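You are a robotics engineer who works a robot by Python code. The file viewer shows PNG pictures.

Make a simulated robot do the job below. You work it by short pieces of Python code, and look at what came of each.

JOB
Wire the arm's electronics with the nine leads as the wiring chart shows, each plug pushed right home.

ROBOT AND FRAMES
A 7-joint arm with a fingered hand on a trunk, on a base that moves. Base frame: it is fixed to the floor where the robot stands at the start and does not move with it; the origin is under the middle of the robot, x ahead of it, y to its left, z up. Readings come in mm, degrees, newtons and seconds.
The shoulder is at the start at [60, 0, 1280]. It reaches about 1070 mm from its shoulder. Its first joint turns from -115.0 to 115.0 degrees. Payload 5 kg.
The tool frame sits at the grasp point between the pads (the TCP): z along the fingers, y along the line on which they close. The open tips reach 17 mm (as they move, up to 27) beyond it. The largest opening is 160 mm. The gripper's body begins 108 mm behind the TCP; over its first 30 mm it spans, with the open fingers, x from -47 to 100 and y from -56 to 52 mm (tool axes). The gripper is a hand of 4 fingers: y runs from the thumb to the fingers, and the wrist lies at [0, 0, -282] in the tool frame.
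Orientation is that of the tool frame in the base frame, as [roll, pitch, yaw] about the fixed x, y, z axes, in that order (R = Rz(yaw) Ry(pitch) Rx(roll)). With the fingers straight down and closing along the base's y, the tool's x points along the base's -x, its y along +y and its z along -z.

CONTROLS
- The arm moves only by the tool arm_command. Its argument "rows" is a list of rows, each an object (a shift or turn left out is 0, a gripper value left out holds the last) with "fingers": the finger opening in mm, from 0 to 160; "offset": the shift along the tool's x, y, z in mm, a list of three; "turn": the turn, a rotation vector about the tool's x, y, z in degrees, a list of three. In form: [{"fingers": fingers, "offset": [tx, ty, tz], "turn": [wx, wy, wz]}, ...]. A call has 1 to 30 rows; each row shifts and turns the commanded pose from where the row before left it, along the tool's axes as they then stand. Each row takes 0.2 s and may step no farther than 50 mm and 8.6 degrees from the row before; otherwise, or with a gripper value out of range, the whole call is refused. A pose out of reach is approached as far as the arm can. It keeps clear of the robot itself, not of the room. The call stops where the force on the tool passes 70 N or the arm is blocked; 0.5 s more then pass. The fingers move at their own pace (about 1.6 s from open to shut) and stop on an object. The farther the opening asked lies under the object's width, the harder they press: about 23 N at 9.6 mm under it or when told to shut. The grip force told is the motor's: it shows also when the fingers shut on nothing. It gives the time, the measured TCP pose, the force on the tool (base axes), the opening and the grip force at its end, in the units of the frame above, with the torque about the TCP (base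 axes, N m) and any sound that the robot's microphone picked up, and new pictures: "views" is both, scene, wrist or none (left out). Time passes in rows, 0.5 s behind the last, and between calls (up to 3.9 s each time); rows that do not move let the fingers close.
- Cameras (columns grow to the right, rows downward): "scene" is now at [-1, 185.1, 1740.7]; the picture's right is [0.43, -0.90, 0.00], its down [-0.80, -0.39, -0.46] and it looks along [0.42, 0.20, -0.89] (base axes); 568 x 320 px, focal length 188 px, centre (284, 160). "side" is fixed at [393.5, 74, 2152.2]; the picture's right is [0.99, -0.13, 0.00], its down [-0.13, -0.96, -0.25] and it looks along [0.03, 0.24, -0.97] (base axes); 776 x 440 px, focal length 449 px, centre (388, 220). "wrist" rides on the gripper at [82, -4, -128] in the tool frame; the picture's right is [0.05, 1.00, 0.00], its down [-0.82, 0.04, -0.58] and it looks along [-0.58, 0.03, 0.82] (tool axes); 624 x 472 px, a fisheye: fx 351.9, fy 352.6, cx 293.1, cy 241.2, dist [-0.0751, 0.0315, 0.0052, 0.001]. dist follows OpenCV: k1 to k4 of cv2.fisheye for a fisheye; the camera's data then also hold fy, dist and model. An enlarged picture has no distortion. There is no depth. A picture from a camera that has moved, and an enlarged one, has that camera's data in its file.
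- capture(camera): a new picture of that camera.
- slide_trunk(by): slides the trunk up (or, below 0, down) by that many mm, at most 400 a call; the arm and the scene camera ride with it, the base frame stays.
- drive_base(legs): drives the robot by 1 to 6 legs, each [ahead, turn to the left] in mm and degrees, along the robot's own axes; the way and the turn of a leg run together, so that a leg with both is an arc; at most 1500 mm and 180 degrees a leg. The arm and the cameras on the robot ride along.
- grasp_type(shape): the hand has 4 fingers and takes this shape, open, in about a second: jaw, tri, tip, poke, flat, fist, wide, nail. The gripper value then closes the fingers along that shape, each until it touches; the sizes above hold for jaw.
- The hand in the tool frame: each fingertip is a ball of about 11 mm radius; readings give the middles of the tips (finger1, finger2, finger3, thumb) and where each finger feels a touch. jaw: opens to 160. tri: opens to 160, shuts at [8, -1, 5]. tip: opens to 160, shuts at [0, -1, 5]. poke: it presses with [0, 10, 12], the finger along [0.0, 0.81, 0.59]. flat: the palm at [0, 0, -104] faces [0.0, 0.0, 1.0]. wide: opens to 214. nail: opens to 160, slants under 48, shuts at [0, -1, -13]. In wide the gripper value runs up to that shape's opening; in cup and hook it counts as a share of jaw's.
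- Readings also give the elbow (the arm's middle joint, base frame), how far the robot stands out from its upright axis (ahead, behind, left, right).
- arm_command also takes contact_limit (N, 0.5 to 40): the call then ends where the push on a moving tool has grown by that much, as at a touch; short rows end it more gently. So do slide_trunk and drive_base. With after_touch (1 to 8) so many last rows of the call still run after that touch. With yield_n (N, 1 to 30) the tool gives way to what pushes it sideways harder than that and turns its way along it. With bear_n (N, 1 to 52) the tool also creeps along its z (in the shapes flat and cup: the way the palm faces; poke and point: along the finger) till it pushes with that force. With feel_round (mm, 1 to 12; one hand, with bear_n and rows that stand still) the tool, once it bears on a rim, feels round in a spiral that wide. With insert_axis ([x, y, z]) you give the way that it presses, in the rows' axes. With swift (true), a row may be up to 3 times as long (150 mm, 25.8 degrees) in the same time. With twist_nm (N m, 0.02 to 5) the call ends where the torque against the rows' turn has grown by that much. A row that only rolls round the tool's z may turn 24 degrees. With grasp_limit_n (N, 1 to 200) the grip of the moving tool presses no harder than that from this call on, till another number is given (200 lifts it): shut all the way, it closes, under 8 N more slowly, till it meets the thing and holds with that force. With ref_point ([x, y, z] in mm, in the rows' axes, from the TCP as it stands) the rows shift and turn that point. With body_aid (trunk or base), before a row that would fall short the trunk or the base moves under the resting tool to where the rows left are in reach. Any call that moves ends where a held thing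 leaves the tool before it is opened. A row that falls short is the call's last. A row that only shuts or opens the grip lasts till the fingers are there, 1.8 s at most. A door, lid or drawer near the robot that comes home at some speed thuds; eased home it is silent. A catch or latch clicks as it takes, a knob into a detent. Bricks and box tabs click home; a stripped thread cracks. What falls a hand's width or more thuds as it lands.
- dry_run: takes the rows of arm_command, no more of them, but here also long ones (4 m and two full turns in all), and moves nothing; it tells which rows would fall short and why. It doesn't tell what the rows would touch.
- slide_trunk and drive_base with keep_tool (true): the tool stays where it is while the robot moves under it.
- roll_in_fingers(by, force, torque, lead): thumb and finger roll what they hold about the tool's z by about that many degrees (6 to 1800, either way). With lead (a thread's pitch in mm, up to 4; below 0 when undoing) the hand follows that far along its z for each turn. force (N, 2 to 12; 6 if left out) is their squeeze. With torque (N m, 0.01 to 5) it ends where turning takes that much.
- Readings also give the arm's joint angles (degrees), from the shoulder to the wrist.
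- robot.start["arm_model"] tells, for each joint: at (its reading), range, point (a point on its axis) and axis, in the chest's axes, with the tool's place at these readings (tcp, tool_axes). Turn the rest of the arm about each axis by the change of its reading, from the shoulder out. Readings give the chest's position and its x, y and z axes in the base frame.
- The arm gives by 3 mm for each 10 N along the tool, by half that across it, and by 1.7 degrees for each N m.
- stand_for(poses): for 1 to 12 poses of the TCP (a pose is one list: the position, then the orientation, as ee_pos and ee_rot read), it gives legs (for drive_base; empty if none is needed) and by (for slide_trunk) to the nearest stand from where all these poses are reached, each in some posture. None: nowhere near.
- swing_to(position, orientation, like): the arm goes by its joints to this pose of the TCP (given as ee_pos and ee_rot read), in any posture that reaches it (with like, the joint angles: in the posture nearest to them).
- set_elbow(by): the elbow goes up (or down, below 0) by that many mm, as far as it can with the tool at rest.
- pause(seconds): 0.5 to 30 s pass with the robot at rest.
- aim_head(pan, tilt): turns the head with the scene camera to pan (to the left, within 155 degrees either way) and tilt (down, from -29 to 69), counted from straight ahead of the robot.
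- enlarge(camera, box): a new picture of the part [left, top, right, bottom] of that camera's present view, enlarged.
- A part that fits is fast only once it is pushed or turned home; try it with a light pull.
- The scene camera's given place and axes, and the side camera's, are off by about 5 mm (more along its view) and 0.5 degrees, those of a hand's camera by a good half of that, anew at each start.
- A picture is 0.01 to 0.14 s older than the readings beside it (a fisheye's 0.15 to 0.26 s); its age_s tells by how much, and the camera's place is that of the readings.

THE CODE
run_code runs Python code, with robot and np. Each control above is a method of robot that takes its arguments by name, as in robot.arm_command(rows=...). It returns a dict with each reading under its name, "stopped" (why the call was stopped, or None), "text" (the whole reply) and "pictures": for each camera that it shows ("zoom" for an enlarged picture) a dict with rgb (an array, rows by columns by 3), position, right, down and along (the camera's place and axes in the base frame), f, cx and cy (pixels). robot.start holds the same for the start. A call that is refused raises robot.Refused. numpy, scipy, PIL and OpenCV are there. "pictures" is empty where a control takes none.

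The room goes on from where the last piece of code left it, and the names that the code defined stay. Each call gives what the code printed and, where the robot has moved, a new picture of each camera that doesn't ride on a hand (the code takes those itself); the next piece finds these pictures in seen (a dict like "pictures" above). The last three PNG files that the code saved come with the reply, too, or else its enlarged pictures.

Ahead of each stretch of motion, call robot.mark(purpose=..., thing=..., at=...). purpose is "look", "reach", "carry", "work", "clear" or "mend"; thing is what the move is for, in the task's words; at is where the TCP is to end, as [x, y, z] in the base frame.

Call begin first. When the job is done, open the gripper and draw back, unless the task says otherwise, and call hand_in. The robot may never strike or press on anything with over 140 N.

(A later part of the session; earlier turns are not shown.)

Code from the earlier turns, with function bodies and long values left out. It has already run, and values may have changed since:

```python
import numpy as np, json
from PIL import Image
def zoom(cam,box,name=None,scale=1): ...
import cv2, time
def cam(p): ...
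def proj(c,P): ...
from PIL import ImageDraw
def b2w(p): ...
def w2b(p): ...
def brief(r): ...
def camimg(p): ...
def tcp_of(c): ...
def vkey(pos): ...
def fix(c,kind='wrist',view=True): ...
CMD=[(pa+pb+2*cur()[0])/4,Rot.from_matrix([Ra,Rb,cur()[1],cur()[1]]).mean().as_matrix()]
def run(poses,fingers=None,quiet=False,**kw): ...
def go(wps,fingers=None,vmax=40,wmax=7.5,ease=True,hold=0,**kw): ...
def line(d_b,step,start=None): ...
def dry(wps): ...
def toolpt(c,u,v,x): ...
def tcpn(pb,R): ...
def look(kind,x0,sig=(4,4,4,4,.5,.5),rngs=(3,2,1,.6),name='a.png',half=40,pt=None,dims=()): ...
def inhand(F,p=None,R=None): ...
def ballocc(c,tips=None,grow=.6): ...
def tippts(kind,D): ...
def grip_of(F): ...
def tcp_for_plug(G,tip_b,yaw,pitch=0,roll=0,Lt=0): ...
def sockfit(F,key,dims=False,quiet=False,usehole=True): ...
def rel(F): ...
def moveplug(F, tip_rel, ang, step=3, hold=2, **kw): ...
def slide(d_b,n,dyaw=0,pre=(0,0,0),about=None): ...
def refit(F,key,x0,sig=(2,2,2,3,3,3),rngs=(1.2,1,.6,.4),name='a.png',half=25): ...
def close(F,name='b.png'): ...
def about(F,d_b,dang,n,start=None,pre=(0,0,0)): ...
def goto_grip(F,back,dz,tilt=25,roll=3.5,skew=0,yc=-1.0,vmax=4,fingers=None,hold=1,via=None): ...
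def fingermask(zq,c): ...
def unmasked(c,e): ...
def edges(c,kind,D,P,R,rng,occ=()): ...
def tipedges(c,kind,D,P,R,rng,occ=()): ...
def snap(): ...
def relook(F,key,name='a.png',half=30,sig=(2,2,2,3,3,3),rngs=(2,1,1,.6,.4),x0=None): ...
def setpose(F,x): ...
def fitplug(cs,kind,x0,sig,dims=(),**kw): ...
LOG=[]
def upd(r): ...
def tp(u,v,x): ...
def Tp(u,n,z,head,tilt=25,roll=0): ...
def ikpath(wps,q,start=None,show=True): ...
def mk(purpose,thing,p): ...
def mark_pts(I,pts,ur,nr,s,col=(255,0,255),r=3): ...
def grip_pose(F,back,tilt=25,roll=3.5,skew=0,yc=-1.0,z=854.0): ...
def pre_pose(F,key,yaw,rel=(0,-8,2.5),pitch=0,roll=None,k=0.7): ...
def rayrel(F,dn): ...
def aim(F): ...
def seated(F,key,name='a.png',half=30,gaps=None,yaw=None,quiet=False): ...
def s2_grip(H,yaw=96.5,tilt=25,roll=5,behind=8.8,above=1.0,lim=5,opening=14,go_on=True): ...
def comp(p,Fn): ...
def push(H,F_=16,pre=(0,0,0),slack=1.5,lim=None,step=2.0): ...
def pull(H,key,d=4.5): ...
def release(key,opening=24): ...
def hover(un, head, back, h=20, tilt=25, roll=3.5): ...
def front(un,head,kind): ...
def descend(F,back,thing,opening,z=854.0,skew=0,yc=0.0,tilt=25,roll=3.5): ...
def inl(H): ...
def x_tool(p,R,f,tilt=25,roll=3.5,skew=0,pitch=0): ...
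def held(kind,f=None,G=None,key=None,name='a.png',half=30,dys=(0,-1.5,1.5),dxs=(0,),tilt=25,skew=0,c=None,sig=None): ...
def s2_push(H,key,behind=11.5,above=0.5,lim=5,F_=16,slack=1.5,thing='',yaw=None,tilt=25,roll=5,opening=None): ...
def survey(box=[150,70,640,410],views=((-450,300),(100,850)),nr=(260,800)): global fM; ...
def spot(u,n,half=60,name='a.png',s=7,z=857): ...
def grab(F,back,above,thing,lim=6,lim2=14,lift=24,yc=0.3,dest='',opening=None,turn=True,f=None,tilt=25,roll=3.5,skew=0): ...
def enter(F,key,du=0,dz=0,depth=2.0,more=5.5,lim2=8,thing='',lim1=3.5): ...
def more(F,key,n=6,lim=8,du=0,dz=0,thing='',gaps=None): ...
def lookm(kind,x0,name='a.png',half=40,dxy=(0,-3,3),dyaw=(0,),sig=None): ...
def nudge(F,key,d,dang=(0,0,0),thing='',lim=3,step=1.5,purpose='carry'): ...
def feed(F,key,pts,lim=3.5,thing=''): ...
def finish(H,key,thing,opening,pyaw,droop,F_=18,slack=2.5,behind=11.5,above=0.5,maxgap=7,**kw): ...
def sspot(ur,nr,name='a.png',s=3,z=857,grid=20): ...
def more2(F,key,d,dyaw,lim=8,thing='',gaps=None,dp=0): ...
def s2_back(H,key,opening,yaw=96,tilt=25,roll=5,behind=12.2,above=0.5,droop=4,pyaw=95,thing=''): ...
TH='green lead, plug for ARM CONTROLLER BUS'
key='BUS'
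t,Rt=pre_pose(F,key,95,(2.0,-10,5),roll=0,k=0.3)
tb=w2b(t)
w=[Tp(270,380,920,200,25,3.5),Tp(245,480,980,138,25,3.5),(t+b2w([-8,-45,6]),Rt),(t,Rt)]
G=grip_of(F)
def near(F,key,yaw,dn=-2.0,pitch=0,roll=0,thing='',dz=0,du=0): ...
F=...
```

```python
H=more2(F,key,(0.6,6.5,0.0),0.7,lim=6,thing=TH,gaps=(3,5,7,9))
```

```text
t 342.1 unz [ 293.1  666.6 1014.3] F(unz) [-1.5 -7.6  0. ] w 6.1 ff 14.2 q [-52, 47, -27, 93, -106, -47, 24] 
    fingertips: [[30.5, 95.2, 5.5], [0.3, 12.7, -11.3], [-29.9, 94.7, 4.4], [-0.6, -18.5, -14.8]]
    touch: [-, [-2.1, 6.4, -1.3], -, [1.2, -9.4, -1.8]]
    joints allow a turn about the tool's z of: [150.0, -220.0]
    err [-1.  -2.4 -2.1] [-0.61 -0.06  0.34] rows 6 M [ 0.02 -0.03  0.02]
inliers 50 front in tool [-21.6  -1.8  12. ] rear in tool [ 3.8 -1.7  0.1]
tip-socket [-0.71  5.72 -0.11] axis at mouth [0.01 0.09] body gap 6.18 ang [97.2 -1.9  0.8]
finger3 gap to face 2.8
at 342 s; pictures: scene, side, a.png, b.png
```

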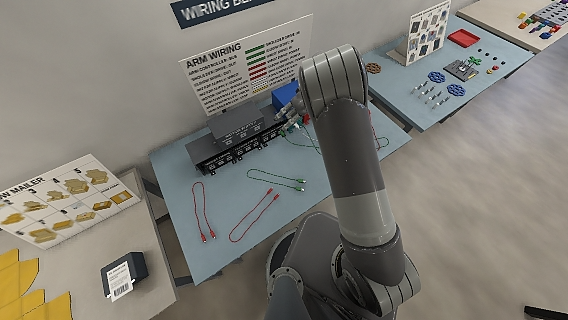

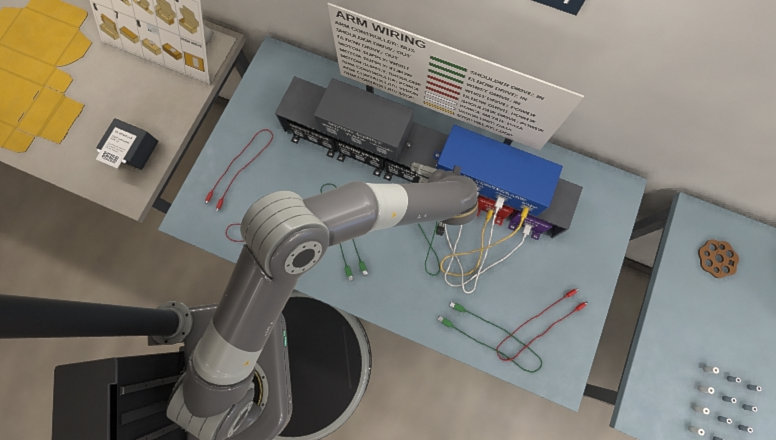

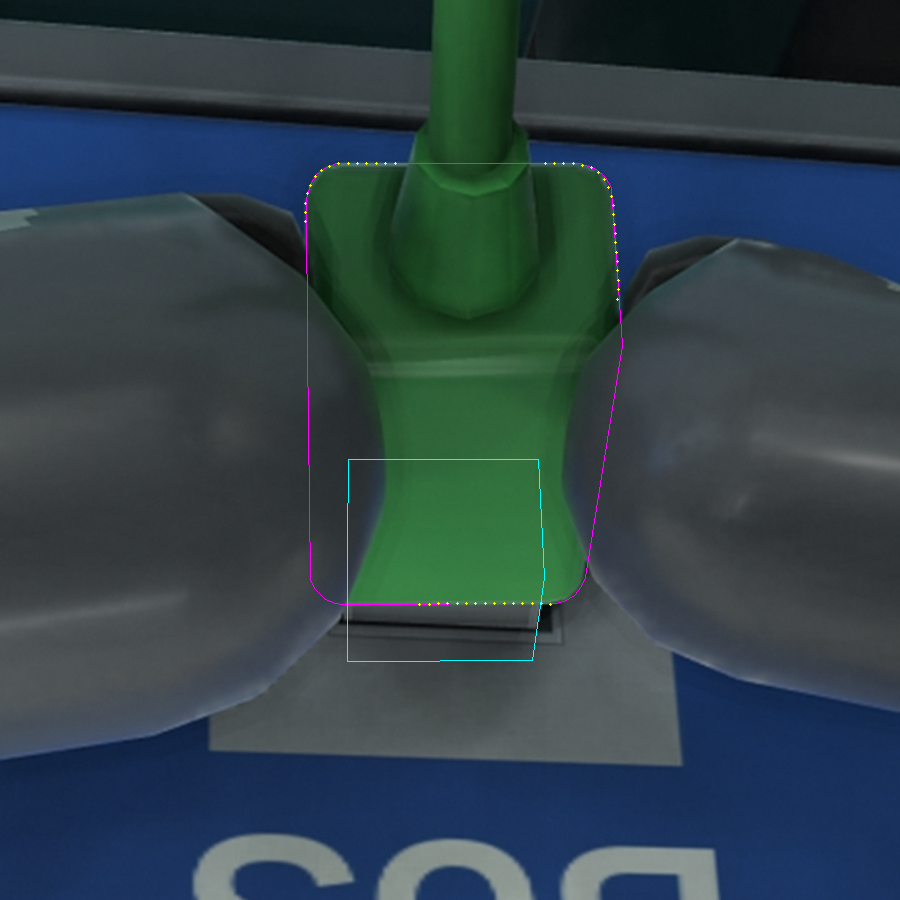

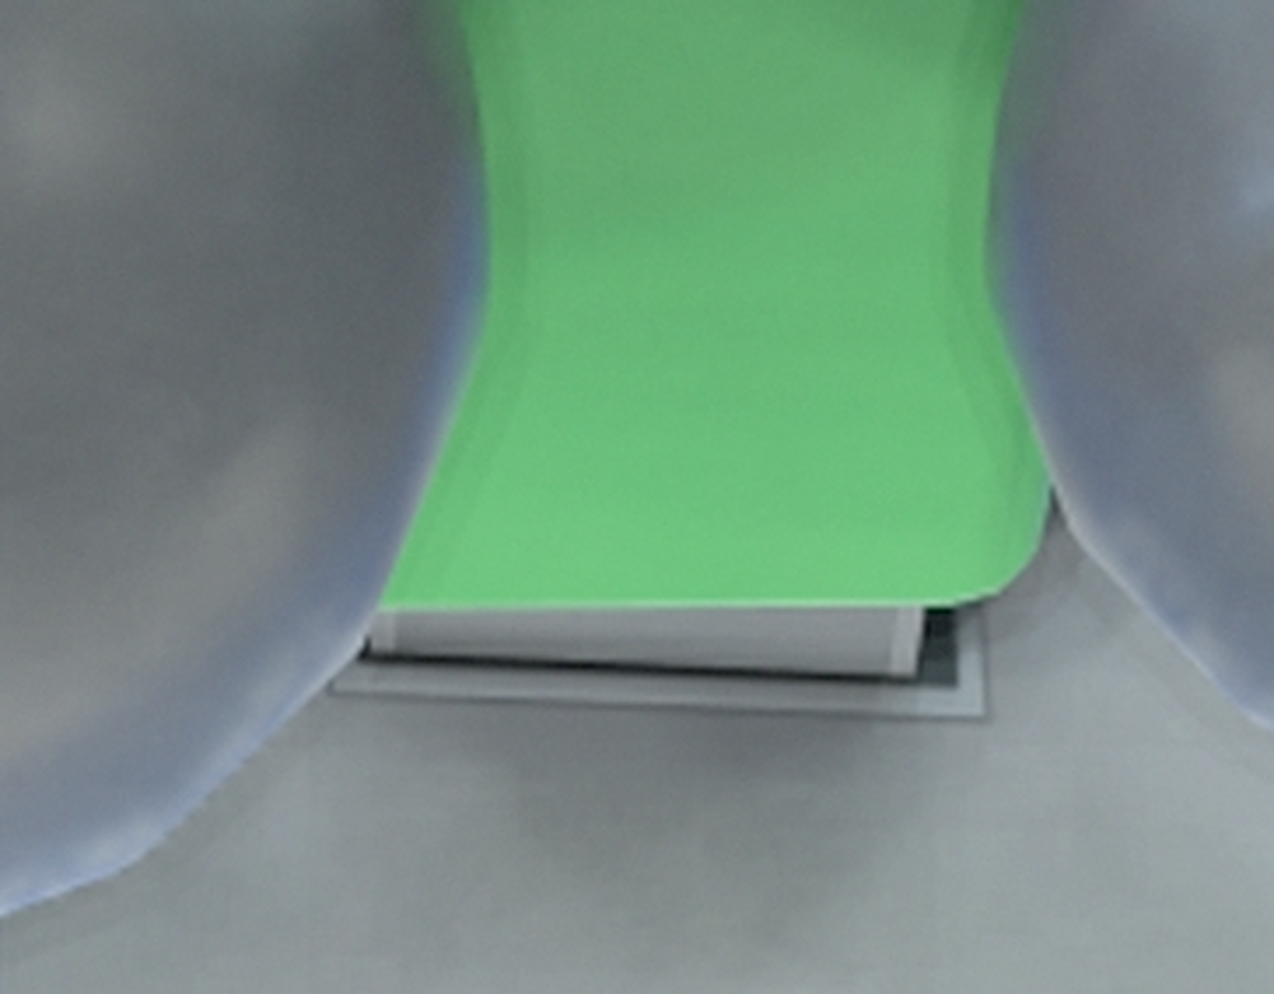

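```python
H=finish(H,key,TH,21,pyaw=97.5,droop=0,F_=18,slack=2.0,behind=11.5,above=0.5,maxgap=8)
```

```text
back by [  0.6 -10.3 -13.9]
t 343.9 unz [ 293.6  657.1 1000.1] F(unz) [ 0.1 -0.  -0.4] w 21.4 ff 0.0 q [-49, 47, -25, 96, -103, -45, 19] 
    mean force: [-0.18, 0.12, 0.07]
    fingertips: [[30.6, 123.9, -15.1], [0.3, 20.7, -11.6], [-30.4, 122.0, -12.8], [-0.1, -23.1, -13.7]]
    joints allow a turn about the tool's z of: [150.0, -220.0]
    err [-1.1  0.8 -2.4] [-0.5   0.05  0.28] rows 7 M [-0.01 -0.01 -0.03]
inliers 135 front in tool [-35.5  -0.6   3. ] rear in tool [-10.   -0.8  -8.7]
tip-socket [-0.56  6.28 -0.16] axis at mouth [ 0.19 -0.15] body gap 5.64 ang [96.8 -0.1 -0.1]
finger3 gap to face 19.1
shift [-0.5 -0.7  1. ] straighten [-5.2  0.   0.5] gap 5.6
grip 3.6 5.2 [[0.1, 11.0, -12.9], [0.5, -17.1, -12.9]] [None, [-1.4, 3.1, -9.1], None, [-6.7, -8.4, -0.8]]
t 348.4 unz [ 288.6  663.6 1001.7] F(unz) [  1. -13.   0.] w 4.1 ff 5.3 q [-50, 48, -26, 94, -104, -45, 21] 
    fingertips: [[30.0, 100.5, 2.2], [0.1, 11.0, -12.9], [-30.5, 110.4, -2.9], [0.5, -17.1, -12.9]]
    touch: [-, [-4.1, 3.3, -5.2], -, [-7.8, -10.3, -1.0]]
    joints allow a turn about the tool's z of: [150.0, -220.0]
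    err [ 1.3 -5.2 -3.2] [-0.6   0.04  0.18] rows 11 M [ 0.04 -0.   -0.07]
inliers 62 front in tool [-31.8  -4.    2.8] rear in tool [-6.4 -0.4 -8.2]
tip-socket [0.02 9.14 0.04] axis at mouth [-0.15 -0.01] body gap 2.86 ang [88.9  0.3  1.2]
finger3 gap to face 8.0
at 348 s; pictures: scene, side, a.png, b.png
```

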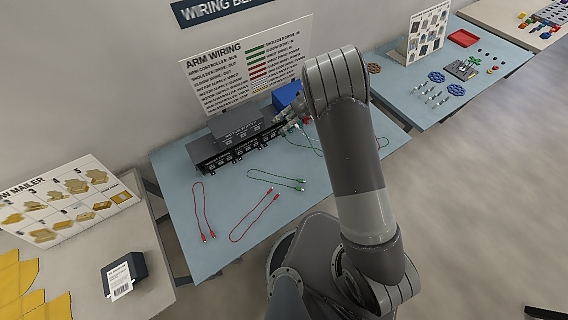

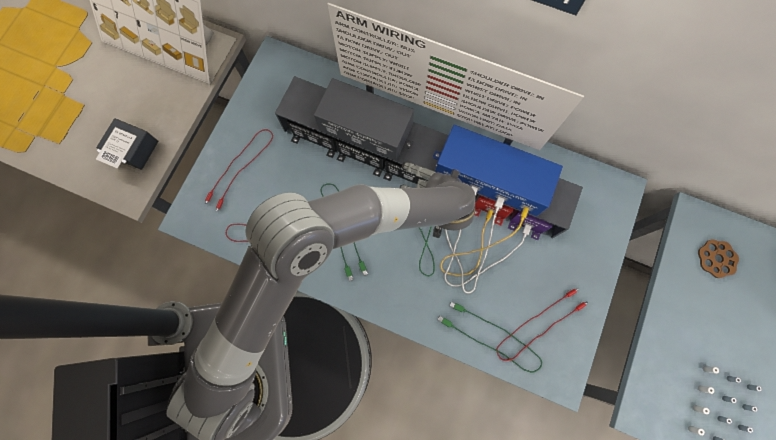

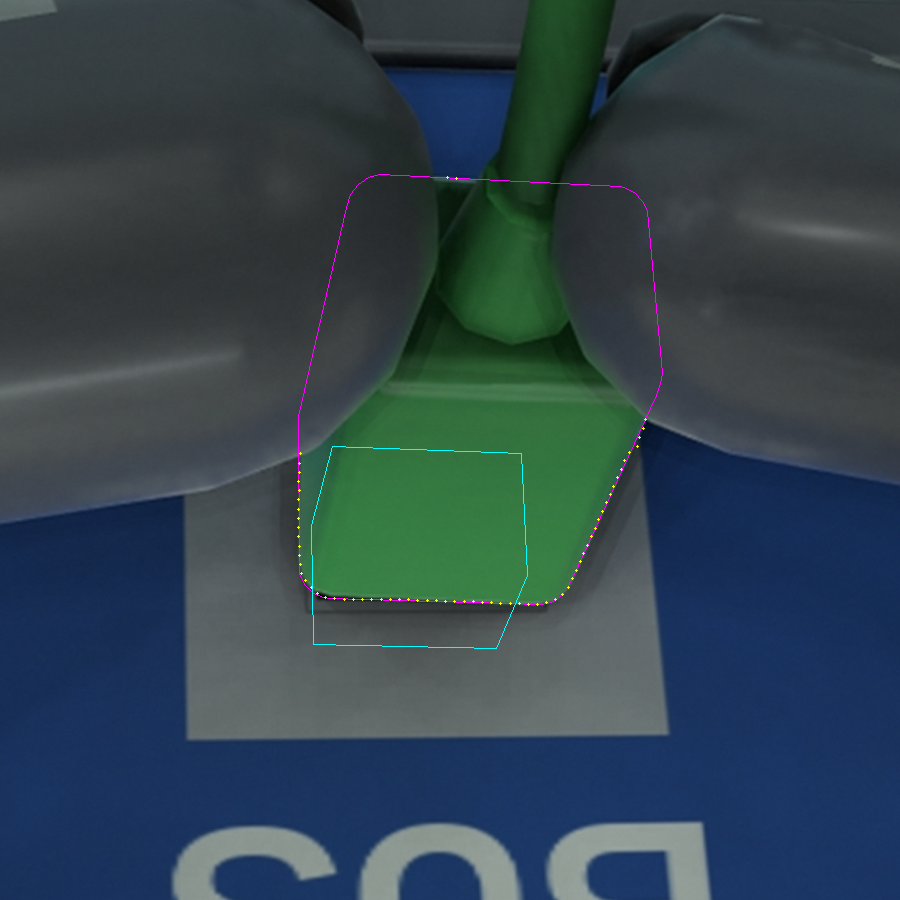

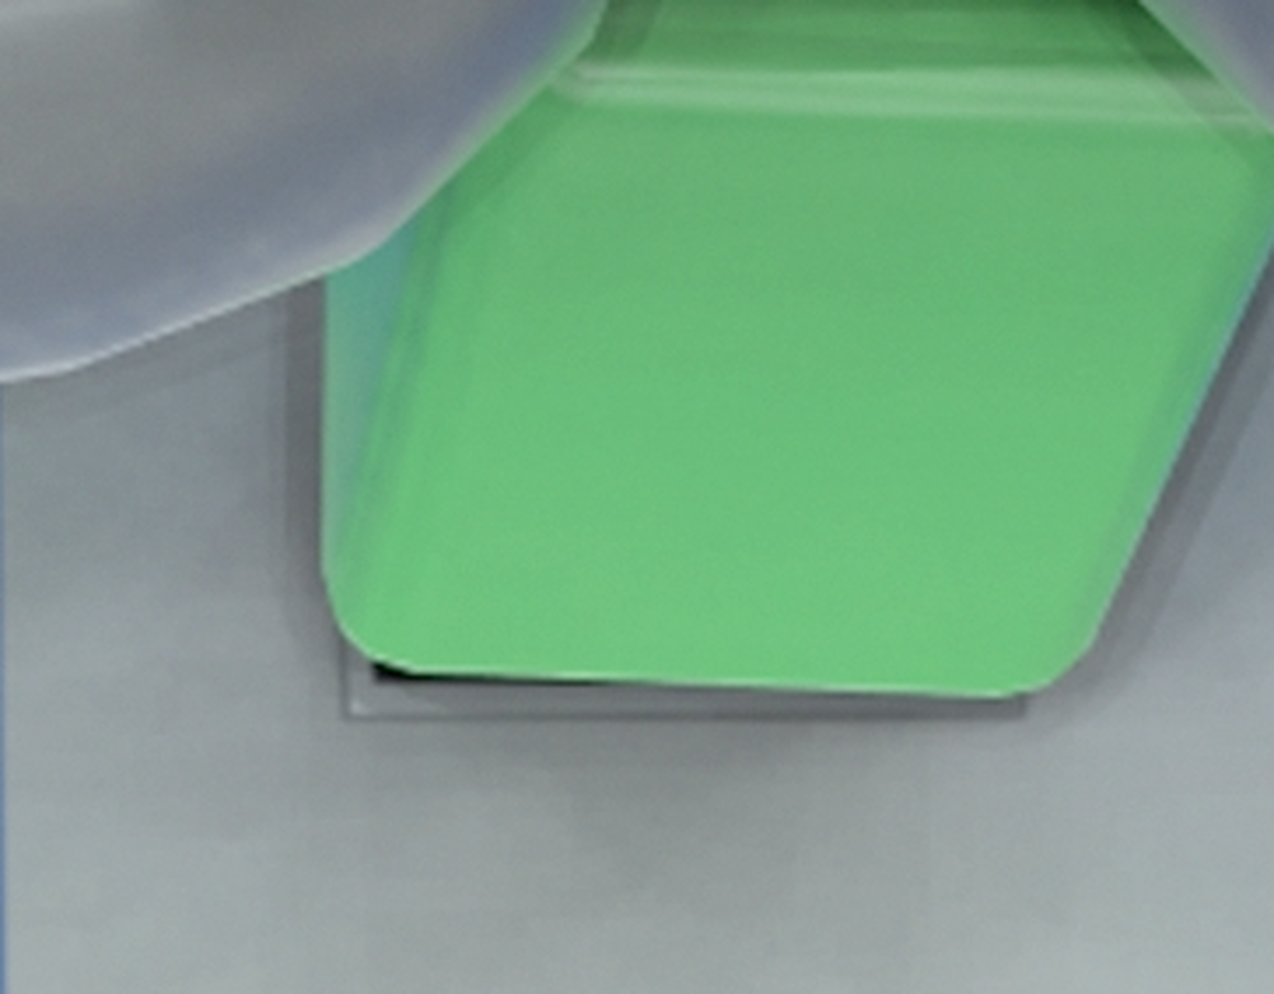

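```python
def press_on(H,key,d,thing,lim=9,grip=None):
    mk('work',thing+', pressed home',CMD[0]+b2w(d)); ps=line(d,1.5); ps+=[ps[-1]]
    kw={} if grip is None else dict(grasp_limit_n=grip)
    r=run(ps,fingers=0,contact_limit=lim,**kw)
    G=seated(H,key,yaw=90.5,gaps=(0.3,2.5,5)); close(G); G['snap']='snap' in r['text']
    if G['snap']: G=pull(G,key); print('HOME',key)
    return G
H=press_on(H,key,(0.3,5.5,0),TH,lim=9,grip=9)
```

```text
t 349.6 unz [ 288.2  666.  1001.1] F(unz) [  1.4 -17.8   0.3] w 4.2 ff 9.0 q [-50, 48, -26, 94, -104, -45, 22] 
    fingertips: [[29.9, 95.1, 3.9], [-0.4, 11.7, -12.9], [-30.5, 107.7, -1.2], [0.5, -17.1, -12.9]]
    touch: [-, [-5.3, 3.0, -5.1], -, [-8.5, -10.1, -1.1]]
    joints allow a turn about the tool's z of: [150.0, -220.0]
    heard: snap
    err [ 0.6 -8.2 -3.8] [-0.6   0.04  0.18] rows 5 M [ 0.13 -0.05  0.  ]
inliers 65 front in tool [-32.3  -3.8   2.1] rear in tool [-5.9  0.1 -6.6]
tip-socket [ 0.38 12.31  1.22] axis at mouth [-0.13  0.06] body gap -0.38 ang [87.7  5.4  2.8]
finger3 gap to face 3.6
t 350.9 unz [ 289.1  664.2 1000.3] F(unz) [2.9 3.7 1.9] w 2.8 ff 9.6 q [-50, 48, -25, 95, -103, -44, 20] 
    mean force: [3.85, 2.84, 1.26]
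    fingertips: [[29.9, 95.1, 3.9], [-0.1, 10.5, -12.0], [-30.5, 107.7, -1.2], [0.0, -18.0, -13.5]]
    touch: [-, [-0.1, 1.3, -10.0], -, [-7.7, -10.3, -1.0]]
    joints allow a turn about the tool's z of: [150.0, -220.0]
    err [ 0.8  2.7 -2.7] [-0.2  -0.02 -0.16] rows 6 M [-0.04 -0.03 -0.06]
inliers 67 front in tool [-32.8  -3.8   3.1] rear in tool [-7.4 -0.9 -8.2]
tip-socket [-0.11 11.99  0.13] axis at mouth [-0.11  0.03] body gap 0.01 ang [90.   0.5  3.3]
finger3 gap to face 4.5
HOME BUS
at 351 s; pictures: scene, side, b.png, a.png
```

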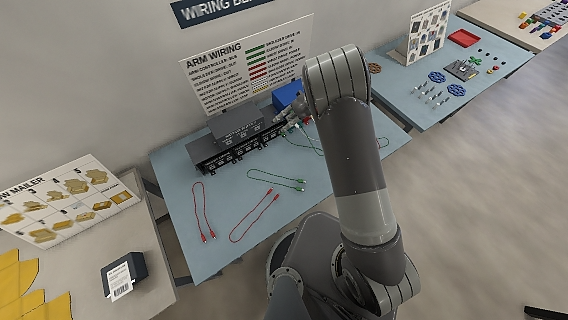

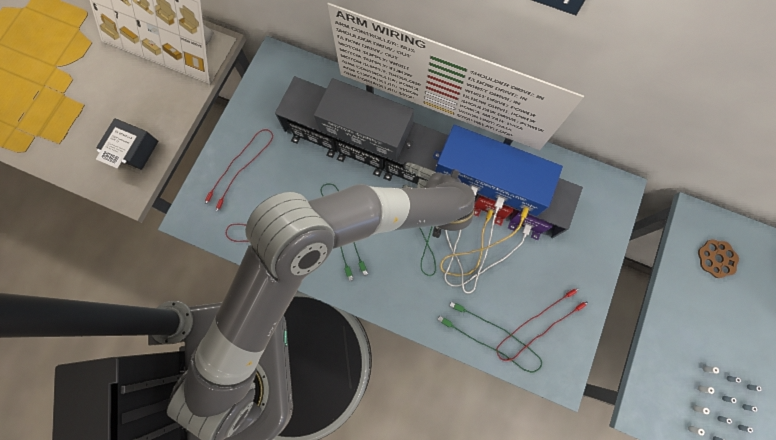

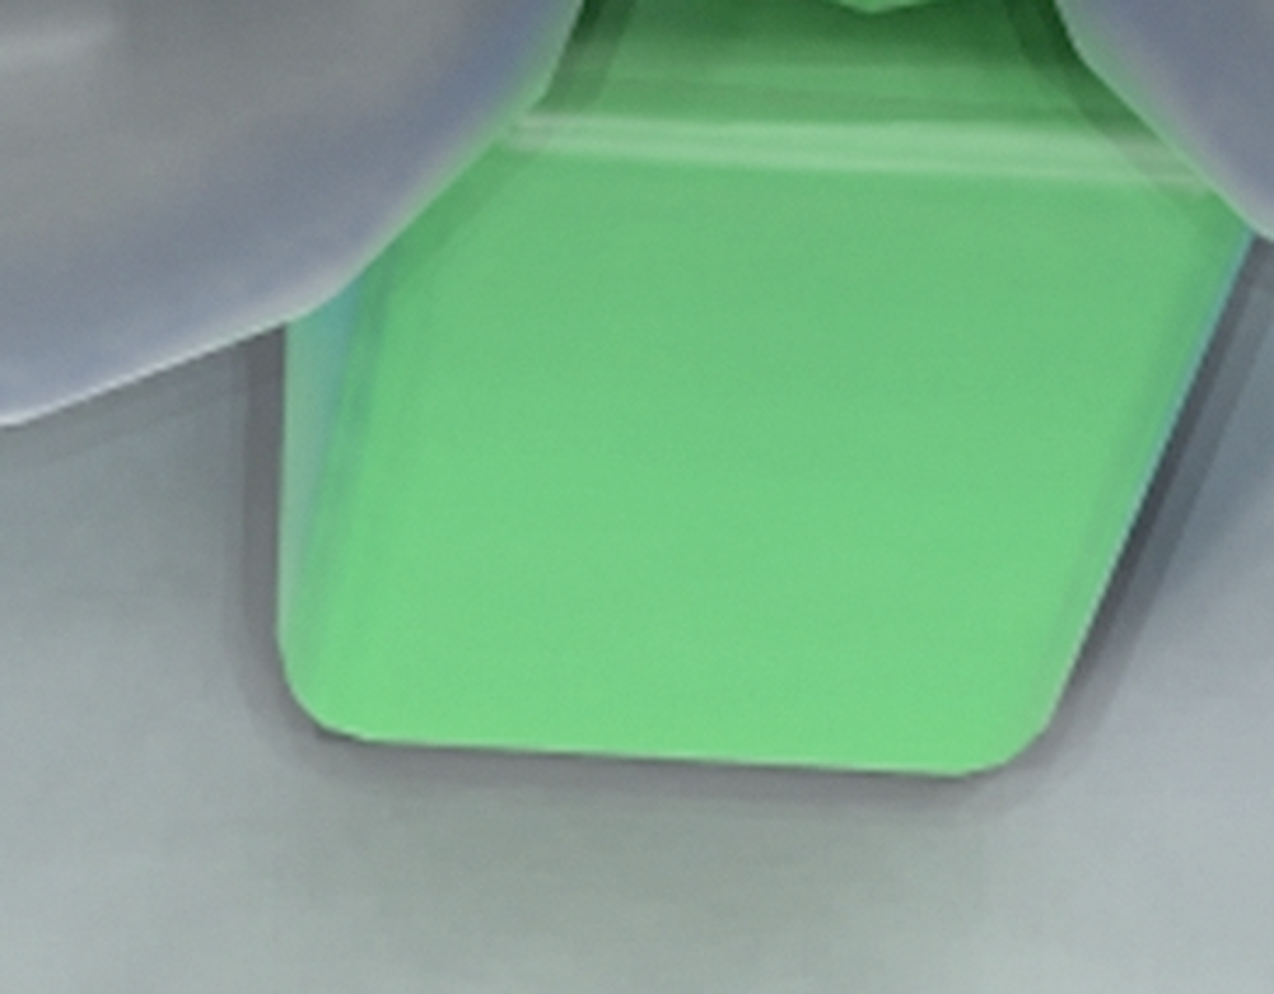

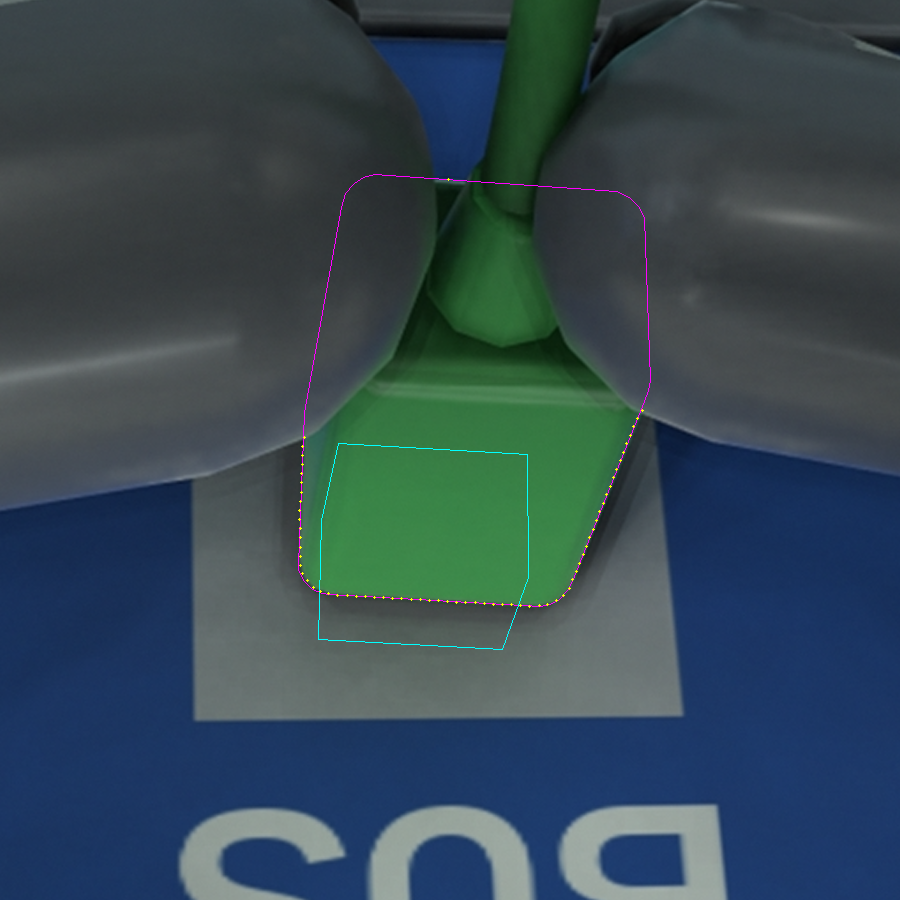

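```python
c=snap(); Image.fromarray(c['rgb']).resize((1248,944),Image.LANCZOS).save('a.png')
p,R=tcp_of(c)
z=fix(camimg(zoom('wrist',[100,60,560,400])),view=False)
# rectify onto the tool's x=0 plane
ys,zs_=np.meshgrid(np.arange(-90,130,.2),np.arange(-110,20,.2))
P=p+np.stack([0*ys,ys,zs_],-1)@R.T
q=proj(c,P).astype(np.float32)-.5
im=cv2.remap(c['rgb'],q[...,0],q[...,1],cv2.INTER_CUBIC); I=Image.fromarray((np.clip(im/200.,0,1)**.75*255).astype(np.uint8)); d=ImageDraw.Draw(I,'RGBA')
for y in range(-90,130,10): d.line([(y+90)*5,0,(y+90)*5,650],fill=(255,255,0,60)); d.text(((y+90)*5+2,2),str(y),fill=(255,255,0,255))
for zz in range(-110,20,10): d.line([0,(zz+110)*5,1100,(zz+110)*5],fill=(255,255,0,60)); d.text((2,(zz+110)*5+2),str(zz),fill=(255,255,0,255))
I.save('b.png')
c0=fix(cam(robot.capture(camera='scene')['pictures']['scene']),'scene'); x,y=proj(c0,p-R[:,2]*40); zoom('scene',[x-32,y-24,x+32,y+24],'c.png',2)
```

```text
at 351 s; pictures: a.png, b.png, c.png
```

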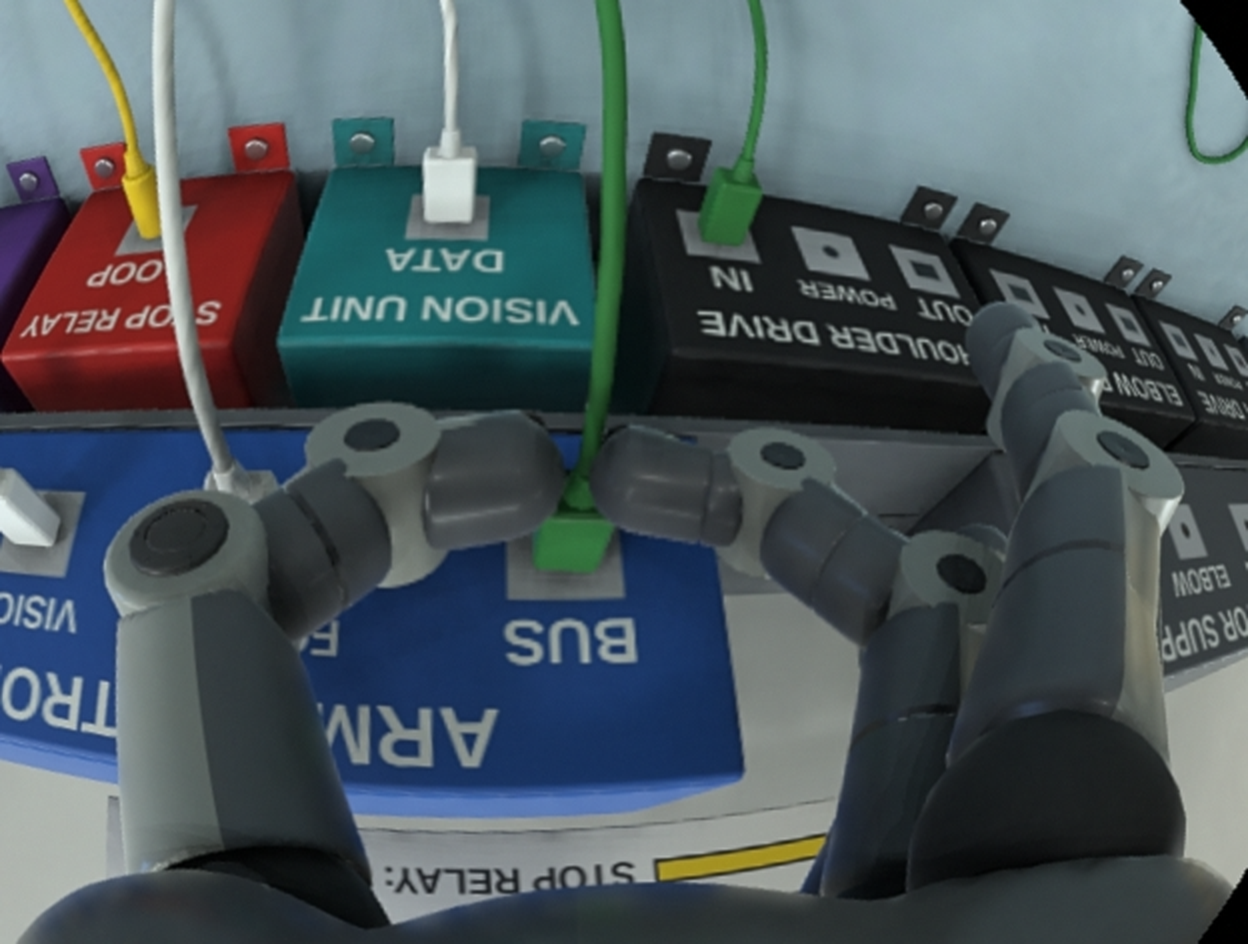

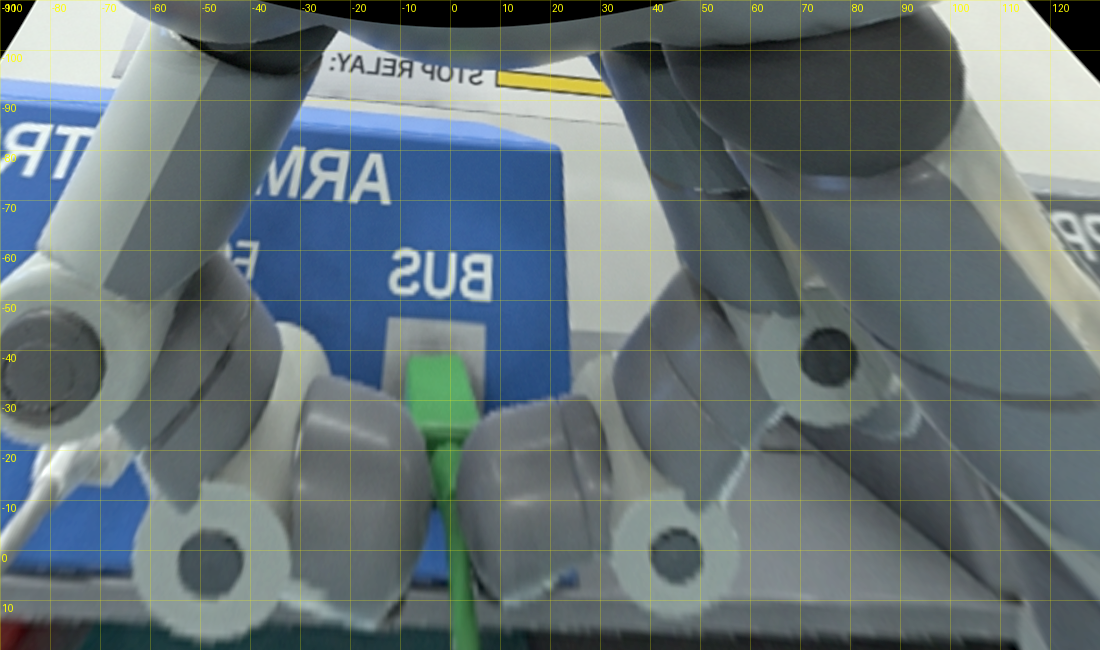

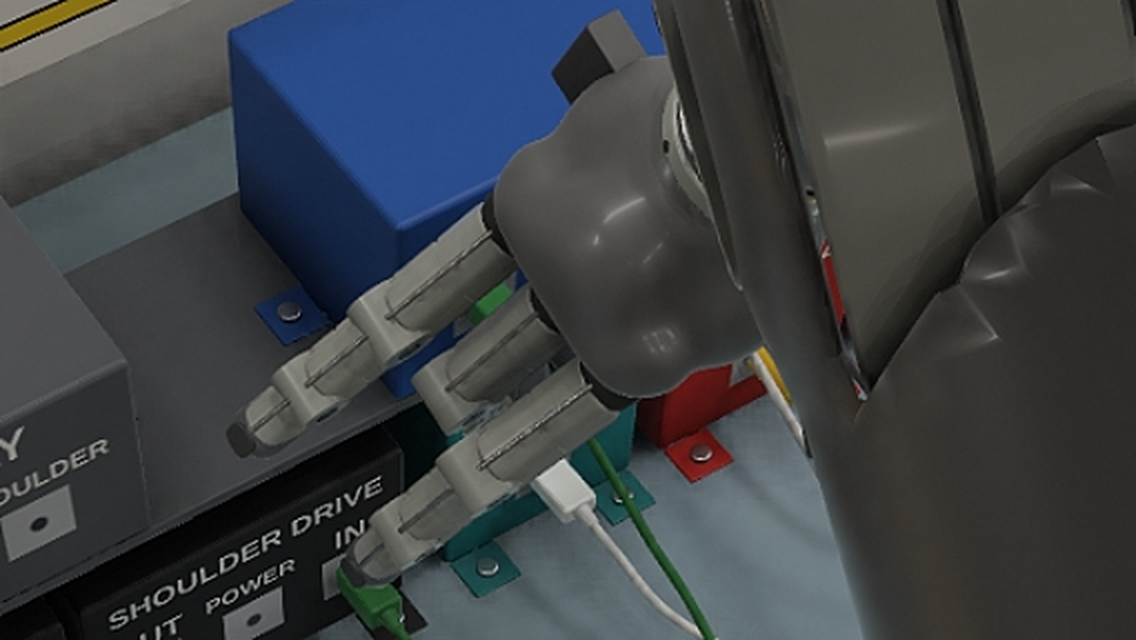

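```python
for L in LOG:
    if 'fingertips' in L and (L['t']<135 or 255<L['t']<290):
        f=L['fingertips']; print(L['t'],L['shape'],'w',L['gripper_width'],'ff',L['finger_force'],'f1',f[0][1:],'f2',f[1][1:],'f3',f[2][1:],'th',f[3][1:])
```

```text
100.2 nail w 7.0 ff 0.1 f1 [124.5, -15.2] f2 [13.7, -10.5] f3 [124.9, -15.0] th [-17.9, -13.7]
102.5 nail w 0.0 ff 23.4 f1 [97.5, 3.7] f2 [9.9, -11.4] f3 [96.7, 3.1] th [-12.8, -14.0]
103.7 nail w 0.0 ff 22.4 f1 [97.5, 3.7] f2 [9.2, -11.6] f3 [95.2, 4.5] th [-11.7, -13.4]
106.2 nail w 22.8 ff 0.1 f1 [124.7, -14.8] f2 [22.3, -11.3] f3 [124.2, -13.5] th [-24.0, -14.4]
109.9 nail w 23.2 ff 0.1 f1 [124.7, -14.8] f2 [22.3, -11.3] f3 [124.2, -13.5] th [-24.0, -14.4]
111.4 nail w 23.2 ff 0.0 f1 [124.7, -14.8] f2 [22.3, -11.3] f3 [124.2, -13.5] th [-24.0, -14.4]
113.0 nail w 23.1 ff 0.0 f1 [124.7, -14.8] f2 [22.3, -11.3] f3 [124.2, -13.5] th [-24.0, -14.4]
115.4 nail w 22.9 ff 0.0 f1 [124.7, -14.8] f2 [22.3, -11.3] f3 [124.2, -13.5] th [-24.0, -14.4]
117.2 nail w 22.9 ff 0.1 f1 [124.7, -14.8] f2 [22.3, -11.3] f3 [124.2, -13.5] th [-24.0, -14.4]
118.3 nail w 6.0 ff 3.4 f1 [124.7, -14.8] f2 [12.9, -11.0] f3 [124.2, -13.5] th [-15.7, -14.8]
119.0 nail w 6.1 ff 7.8 f1 [119.0, -10.4] f2 [13.0, -11.9] f3 [111.8, -5.9] th [-16.9, -13.5]
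119.9 nail w 4.9 ff 6.7 f1 [106.9, -1.1] f2 [13.0, -11.9] f3 [95.5, 4.3] th [-15.8, -13.9]
120.8 nail w 4.0 ff 7.2 f1 [95.8, 3.7] f2 [12.3, -11.3] f3 [95.5, 4.3] th [-15.8, -13.9]
125.8 nail w 3.2 ff 6.3 f1 [93.9, 5.4] f2 [12.3, -11.3] f3 [94.5, 4.7] th [-15.2, -12.9]
127.0 nail w 3.2 ff 6.6 f1 [93.9, 5.4] f2 [12.3, -11.3] f3 [94.3, 5.0] th [-15.2, -12.9]
129.1 nail w 3.2 ff 14.9 f1 [93.9, 5.4] f2 [12.3, -11.3] f3 [94.3, 5.0] th [-15.2, -12.9]
130.6 nail w 3.2 ff 14.9 f1 [93.9, 5.4] f2 [12.3, -11.3] f3 [94.3, 5.0] th [-15.2, -12.9]
133.0 nail w 14.4 ff 0.0 f1 [124.2, -14.5] f2 [18.6, -11.0] f3 [117.4, -9.0] th [-20.6, -12.9]
133.9 nail w 14.3 ff 0.1 f1 [124.2, -14.5] f2 [16.2, -12.1] f3 [124.0, -14.5] th [-20.5, -13.7]
259.1 nail w 10.6 ff 0.2 f1 [124.7, -14.7] f2 [15.4, -12.2] f3 [125.4, -15.4] th [-18.1, -13.8]
261.8 nail w 21.7 ff 0.0 f1 [124.7, -14.7] f2 [21.9, -12.4] f3 [125.4, -15.4] th [-23.8, -14.2]
263.2 nail w 22.7 ff 0.1 f1 [124.7, -14.7] f2 [20.9, -12.2] f3 [125.4, -15.4] th [-23.8, -14.2]
263.9 nail w 22.7 ff 0.0 f1 [124.7, -14.7] f2 [20.9, -12.2] f3 [125.4, -15.4] th [-23.8, -14.2]
265.2 nail w 5.7 ff 7.9 f1 [120.7, -10.6] f2 [11.8, -12.7] f3 [119.8, -11.6] th [-16.7, -14.1]
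266.0 nail w 5.8 ff 7.9 f1 [116.1, -8.2] f2 [11.8, -12.7] f3 [101.2, 2.3] th [-16.7, -14.1]
266.9 nail w 4.9 ff 4.0 f1 [106.0, -1.5] f2 [11.8, -12.7] f3 [96.6, 2.8] th [-16.7, -14.1]
267.8 nail w 3.7 ff 6.9 f1 [96.1, 3.8] f2 [12.2, -10.4] f3 [96.2, 4.5] th [-16.6, -12.8]
272.7 nail w 2.5 ff 7.4 f1 [93.9, 5.1] f2 [10.4, -10.9] f3 [94.1, 5.1] th [-16.6, -12.8]
273.9 nail w 2.5 ff 6.9 f1 [93.9, 5.1] f2 [10.4, -10.9] f3 [94.1, 5.1] th [-16.6, -12.8]
277.1 nail w 2.6 ff 6.5 f1 [93.9, 5.1] f2 [10.4, -10.9] f3 [94.1, 5.1] th [-16.6, -12.8]
278.4 nail w 2.6 ff 15.0 f1 [95.1, 5.1] f2 [10.4, -10.9] f3 [96.1, 3.9] th [-16.6, -12.8]
281.4 nail w 16.9 ff 0.1 f1 [124.0, -15.1] f2 [19.1, -12.1] f3 [123.9, -15.2] th [-21.0, -13.1]
282.3 nail w 16.9 ff 0.0 f1 [124.0, -15.1] f2 [19.1, -12.1] f3 [123.9, -15.2] th [-21.0, -13.1]
283.8 nail w 0.9 ff 4.5 f1 [113.1, -6.0] f2 [10.1, -11.9] f3 [114.4, -5.7] th [-14.3, -13.9]
286.8 nail w 1.5 ff 5.4 f1 [100.8, -0.1] f2 [10.1, -11.9] f3 [100.7, 1.0] th [-14.8, -13.5]
288.1 nail w 0.0 ff 4.5 f1 [100.8, -0.1] f2 [9.1, -11.6] f3 [100.4, 2.1] th [-14.8, -13.5]
at 351 s; pictures: none, as the robot has not moved
```

```python
r=release('ARM CONTROLLER BUS',23); brief(r)
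H=seated(H,'BUS',gaps=(0.3,2.5),yaw=90,name=None)
survey(views=((100,850),))
zc=spot(455,400,70,'a.png',s=6)
zc=spot(640,360,80,'c.png',s=5)
```

```text
t 353.4 unz [ 288.   650.7 1020.9] F(unz) [-0.7  0.3 -0.6] w 23.2 ff 0.0 q [-51, 44, -26, 98, -104, -45, 20] 
    fingertips: [[30.4, 124.0, -14.8], [0.2, 22.0, -11.7], [-29.8, 123.9, -14.3], [-0.4, -25.1, -13.3]]
    joints allow a turn about the tool's z of: [150.0, -220.0]
inliers 106 front in tool [-37.4  -7.9  25.6] rear in tool [-12.   -4.8  14.3]
tip-socket [ 0.02 12.08  0.02] axis at mouth [-0.02 -0.05] body gap -0.08 ang [89.8  0.3  3.5]
finger3 gap to face 26.4
at 353 s; pictures: scene, side, b.png, a.png, c.png
```

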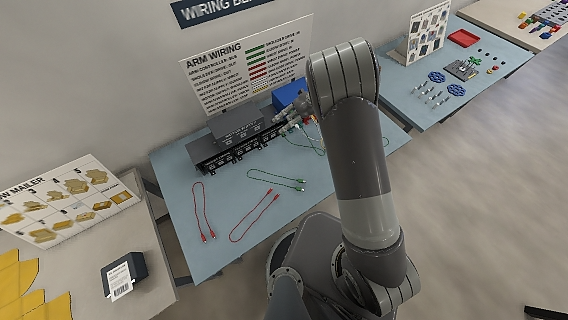

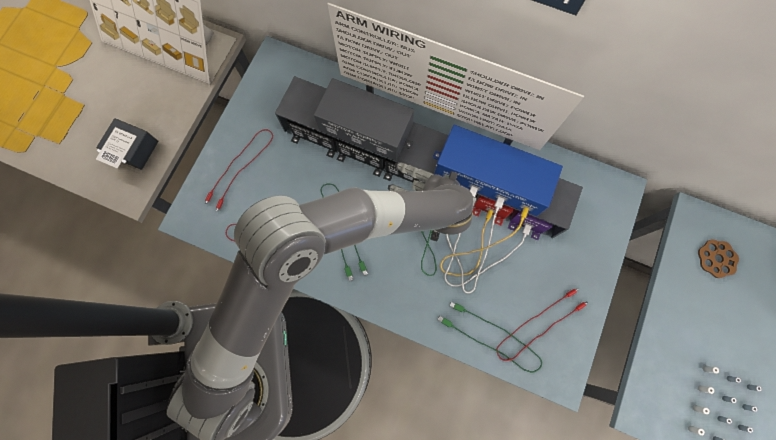

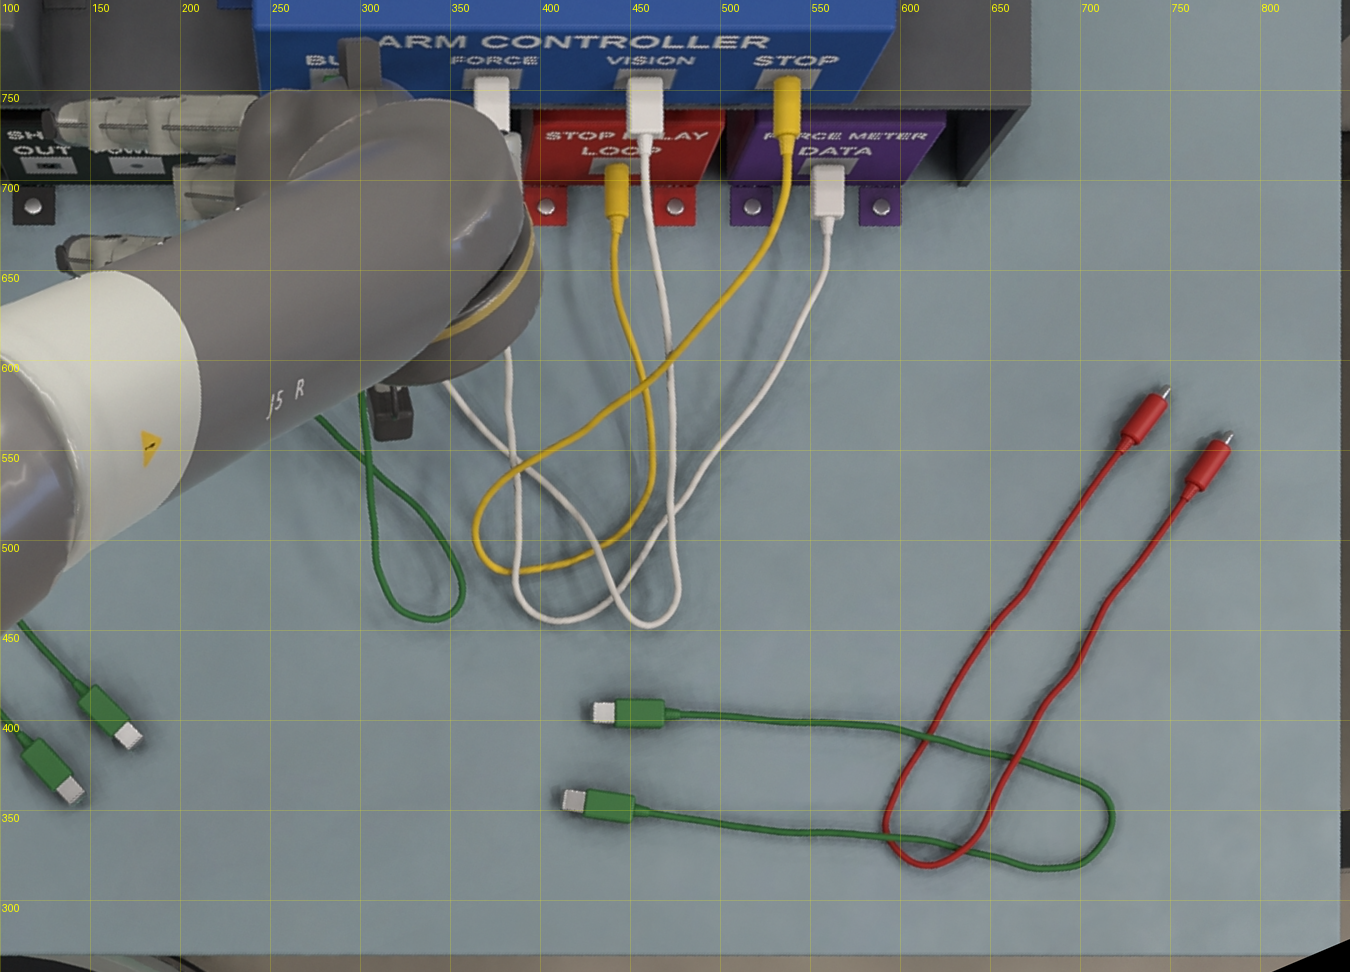

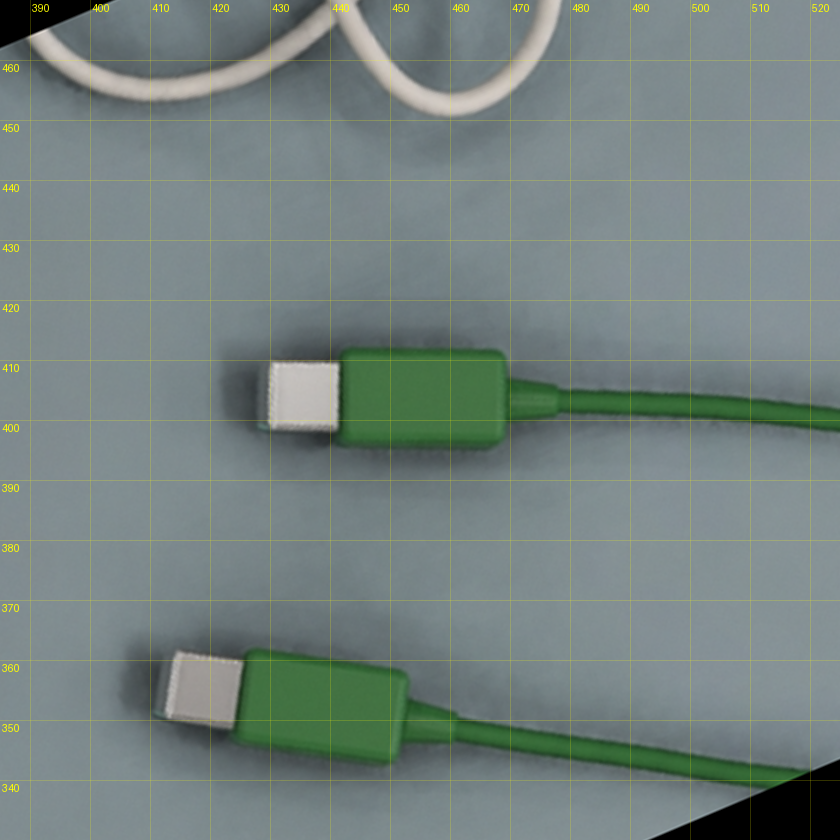

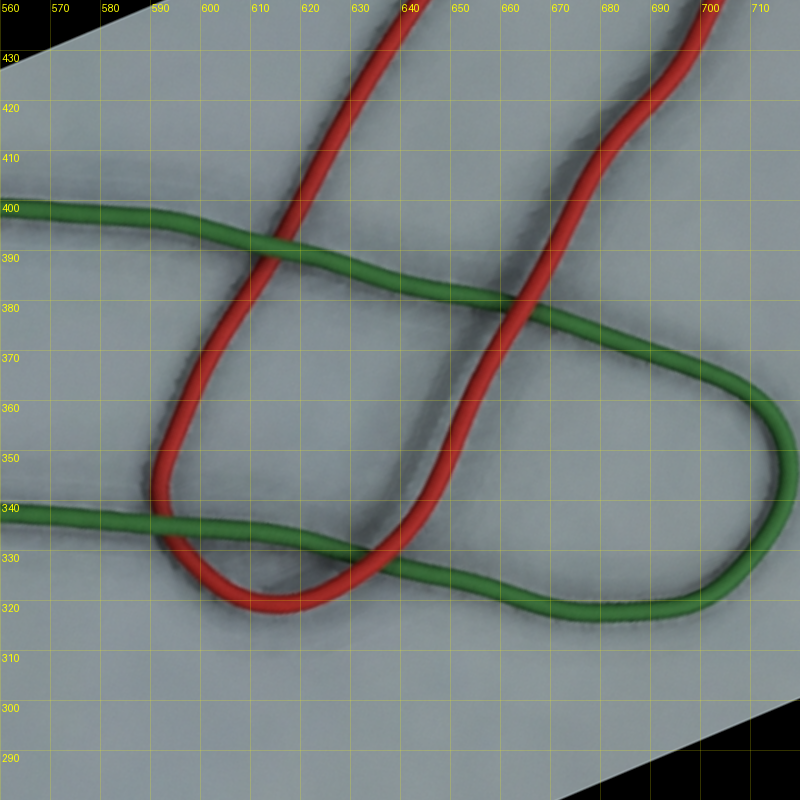

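```python
TH='green lead, plug for SHOULDER DRIVE OUT'
un,hd=(455,403.5),179
hv=hover(un,hd,23.5)
w=[Tp(295,595,1050,105,25,5),Tp(395,450,1005,155,25,4),Tp(462,405,915,hd,25,3.5),hv]
dry(w); mk('reach',TH,hv[0])
r=go(w,fingers=25,vmax=40,hold=2)
F=lookm('G',front(un,hd,'G'))
```

```text
every row is in reach

t 356.7 unz [464.6 402.5 869.5] F(unz) [ 0.1  0.8 -0.3] w 24.1 ff 0.2 q [-18, 70, -22, 72, -121, -82, -49] 
    mean force: [0.4, -0.44, -0.35]
    fingertips: [[29.7, 125.0, -14.8], [0.4, 22.3, -12.0], [-29.5, 122.9, -13.3], [-0.4, -25.1, -13.3]]
    joints allow a turn about the tool's z of: [220.0, -140.0]
    err [-1.9 -0.8 -4.5] [-0.3   0.16  0.29] rows 16 M [ 0.02 -0.02 -0.01]
inl 157 x [441.4 403.3 857.4 179.3  -0.4   0.6] tcp [464.1 403.2 869.3] back 22.7 y at grip -0.7
at 357 s; pictures: scene, side, a.png
```

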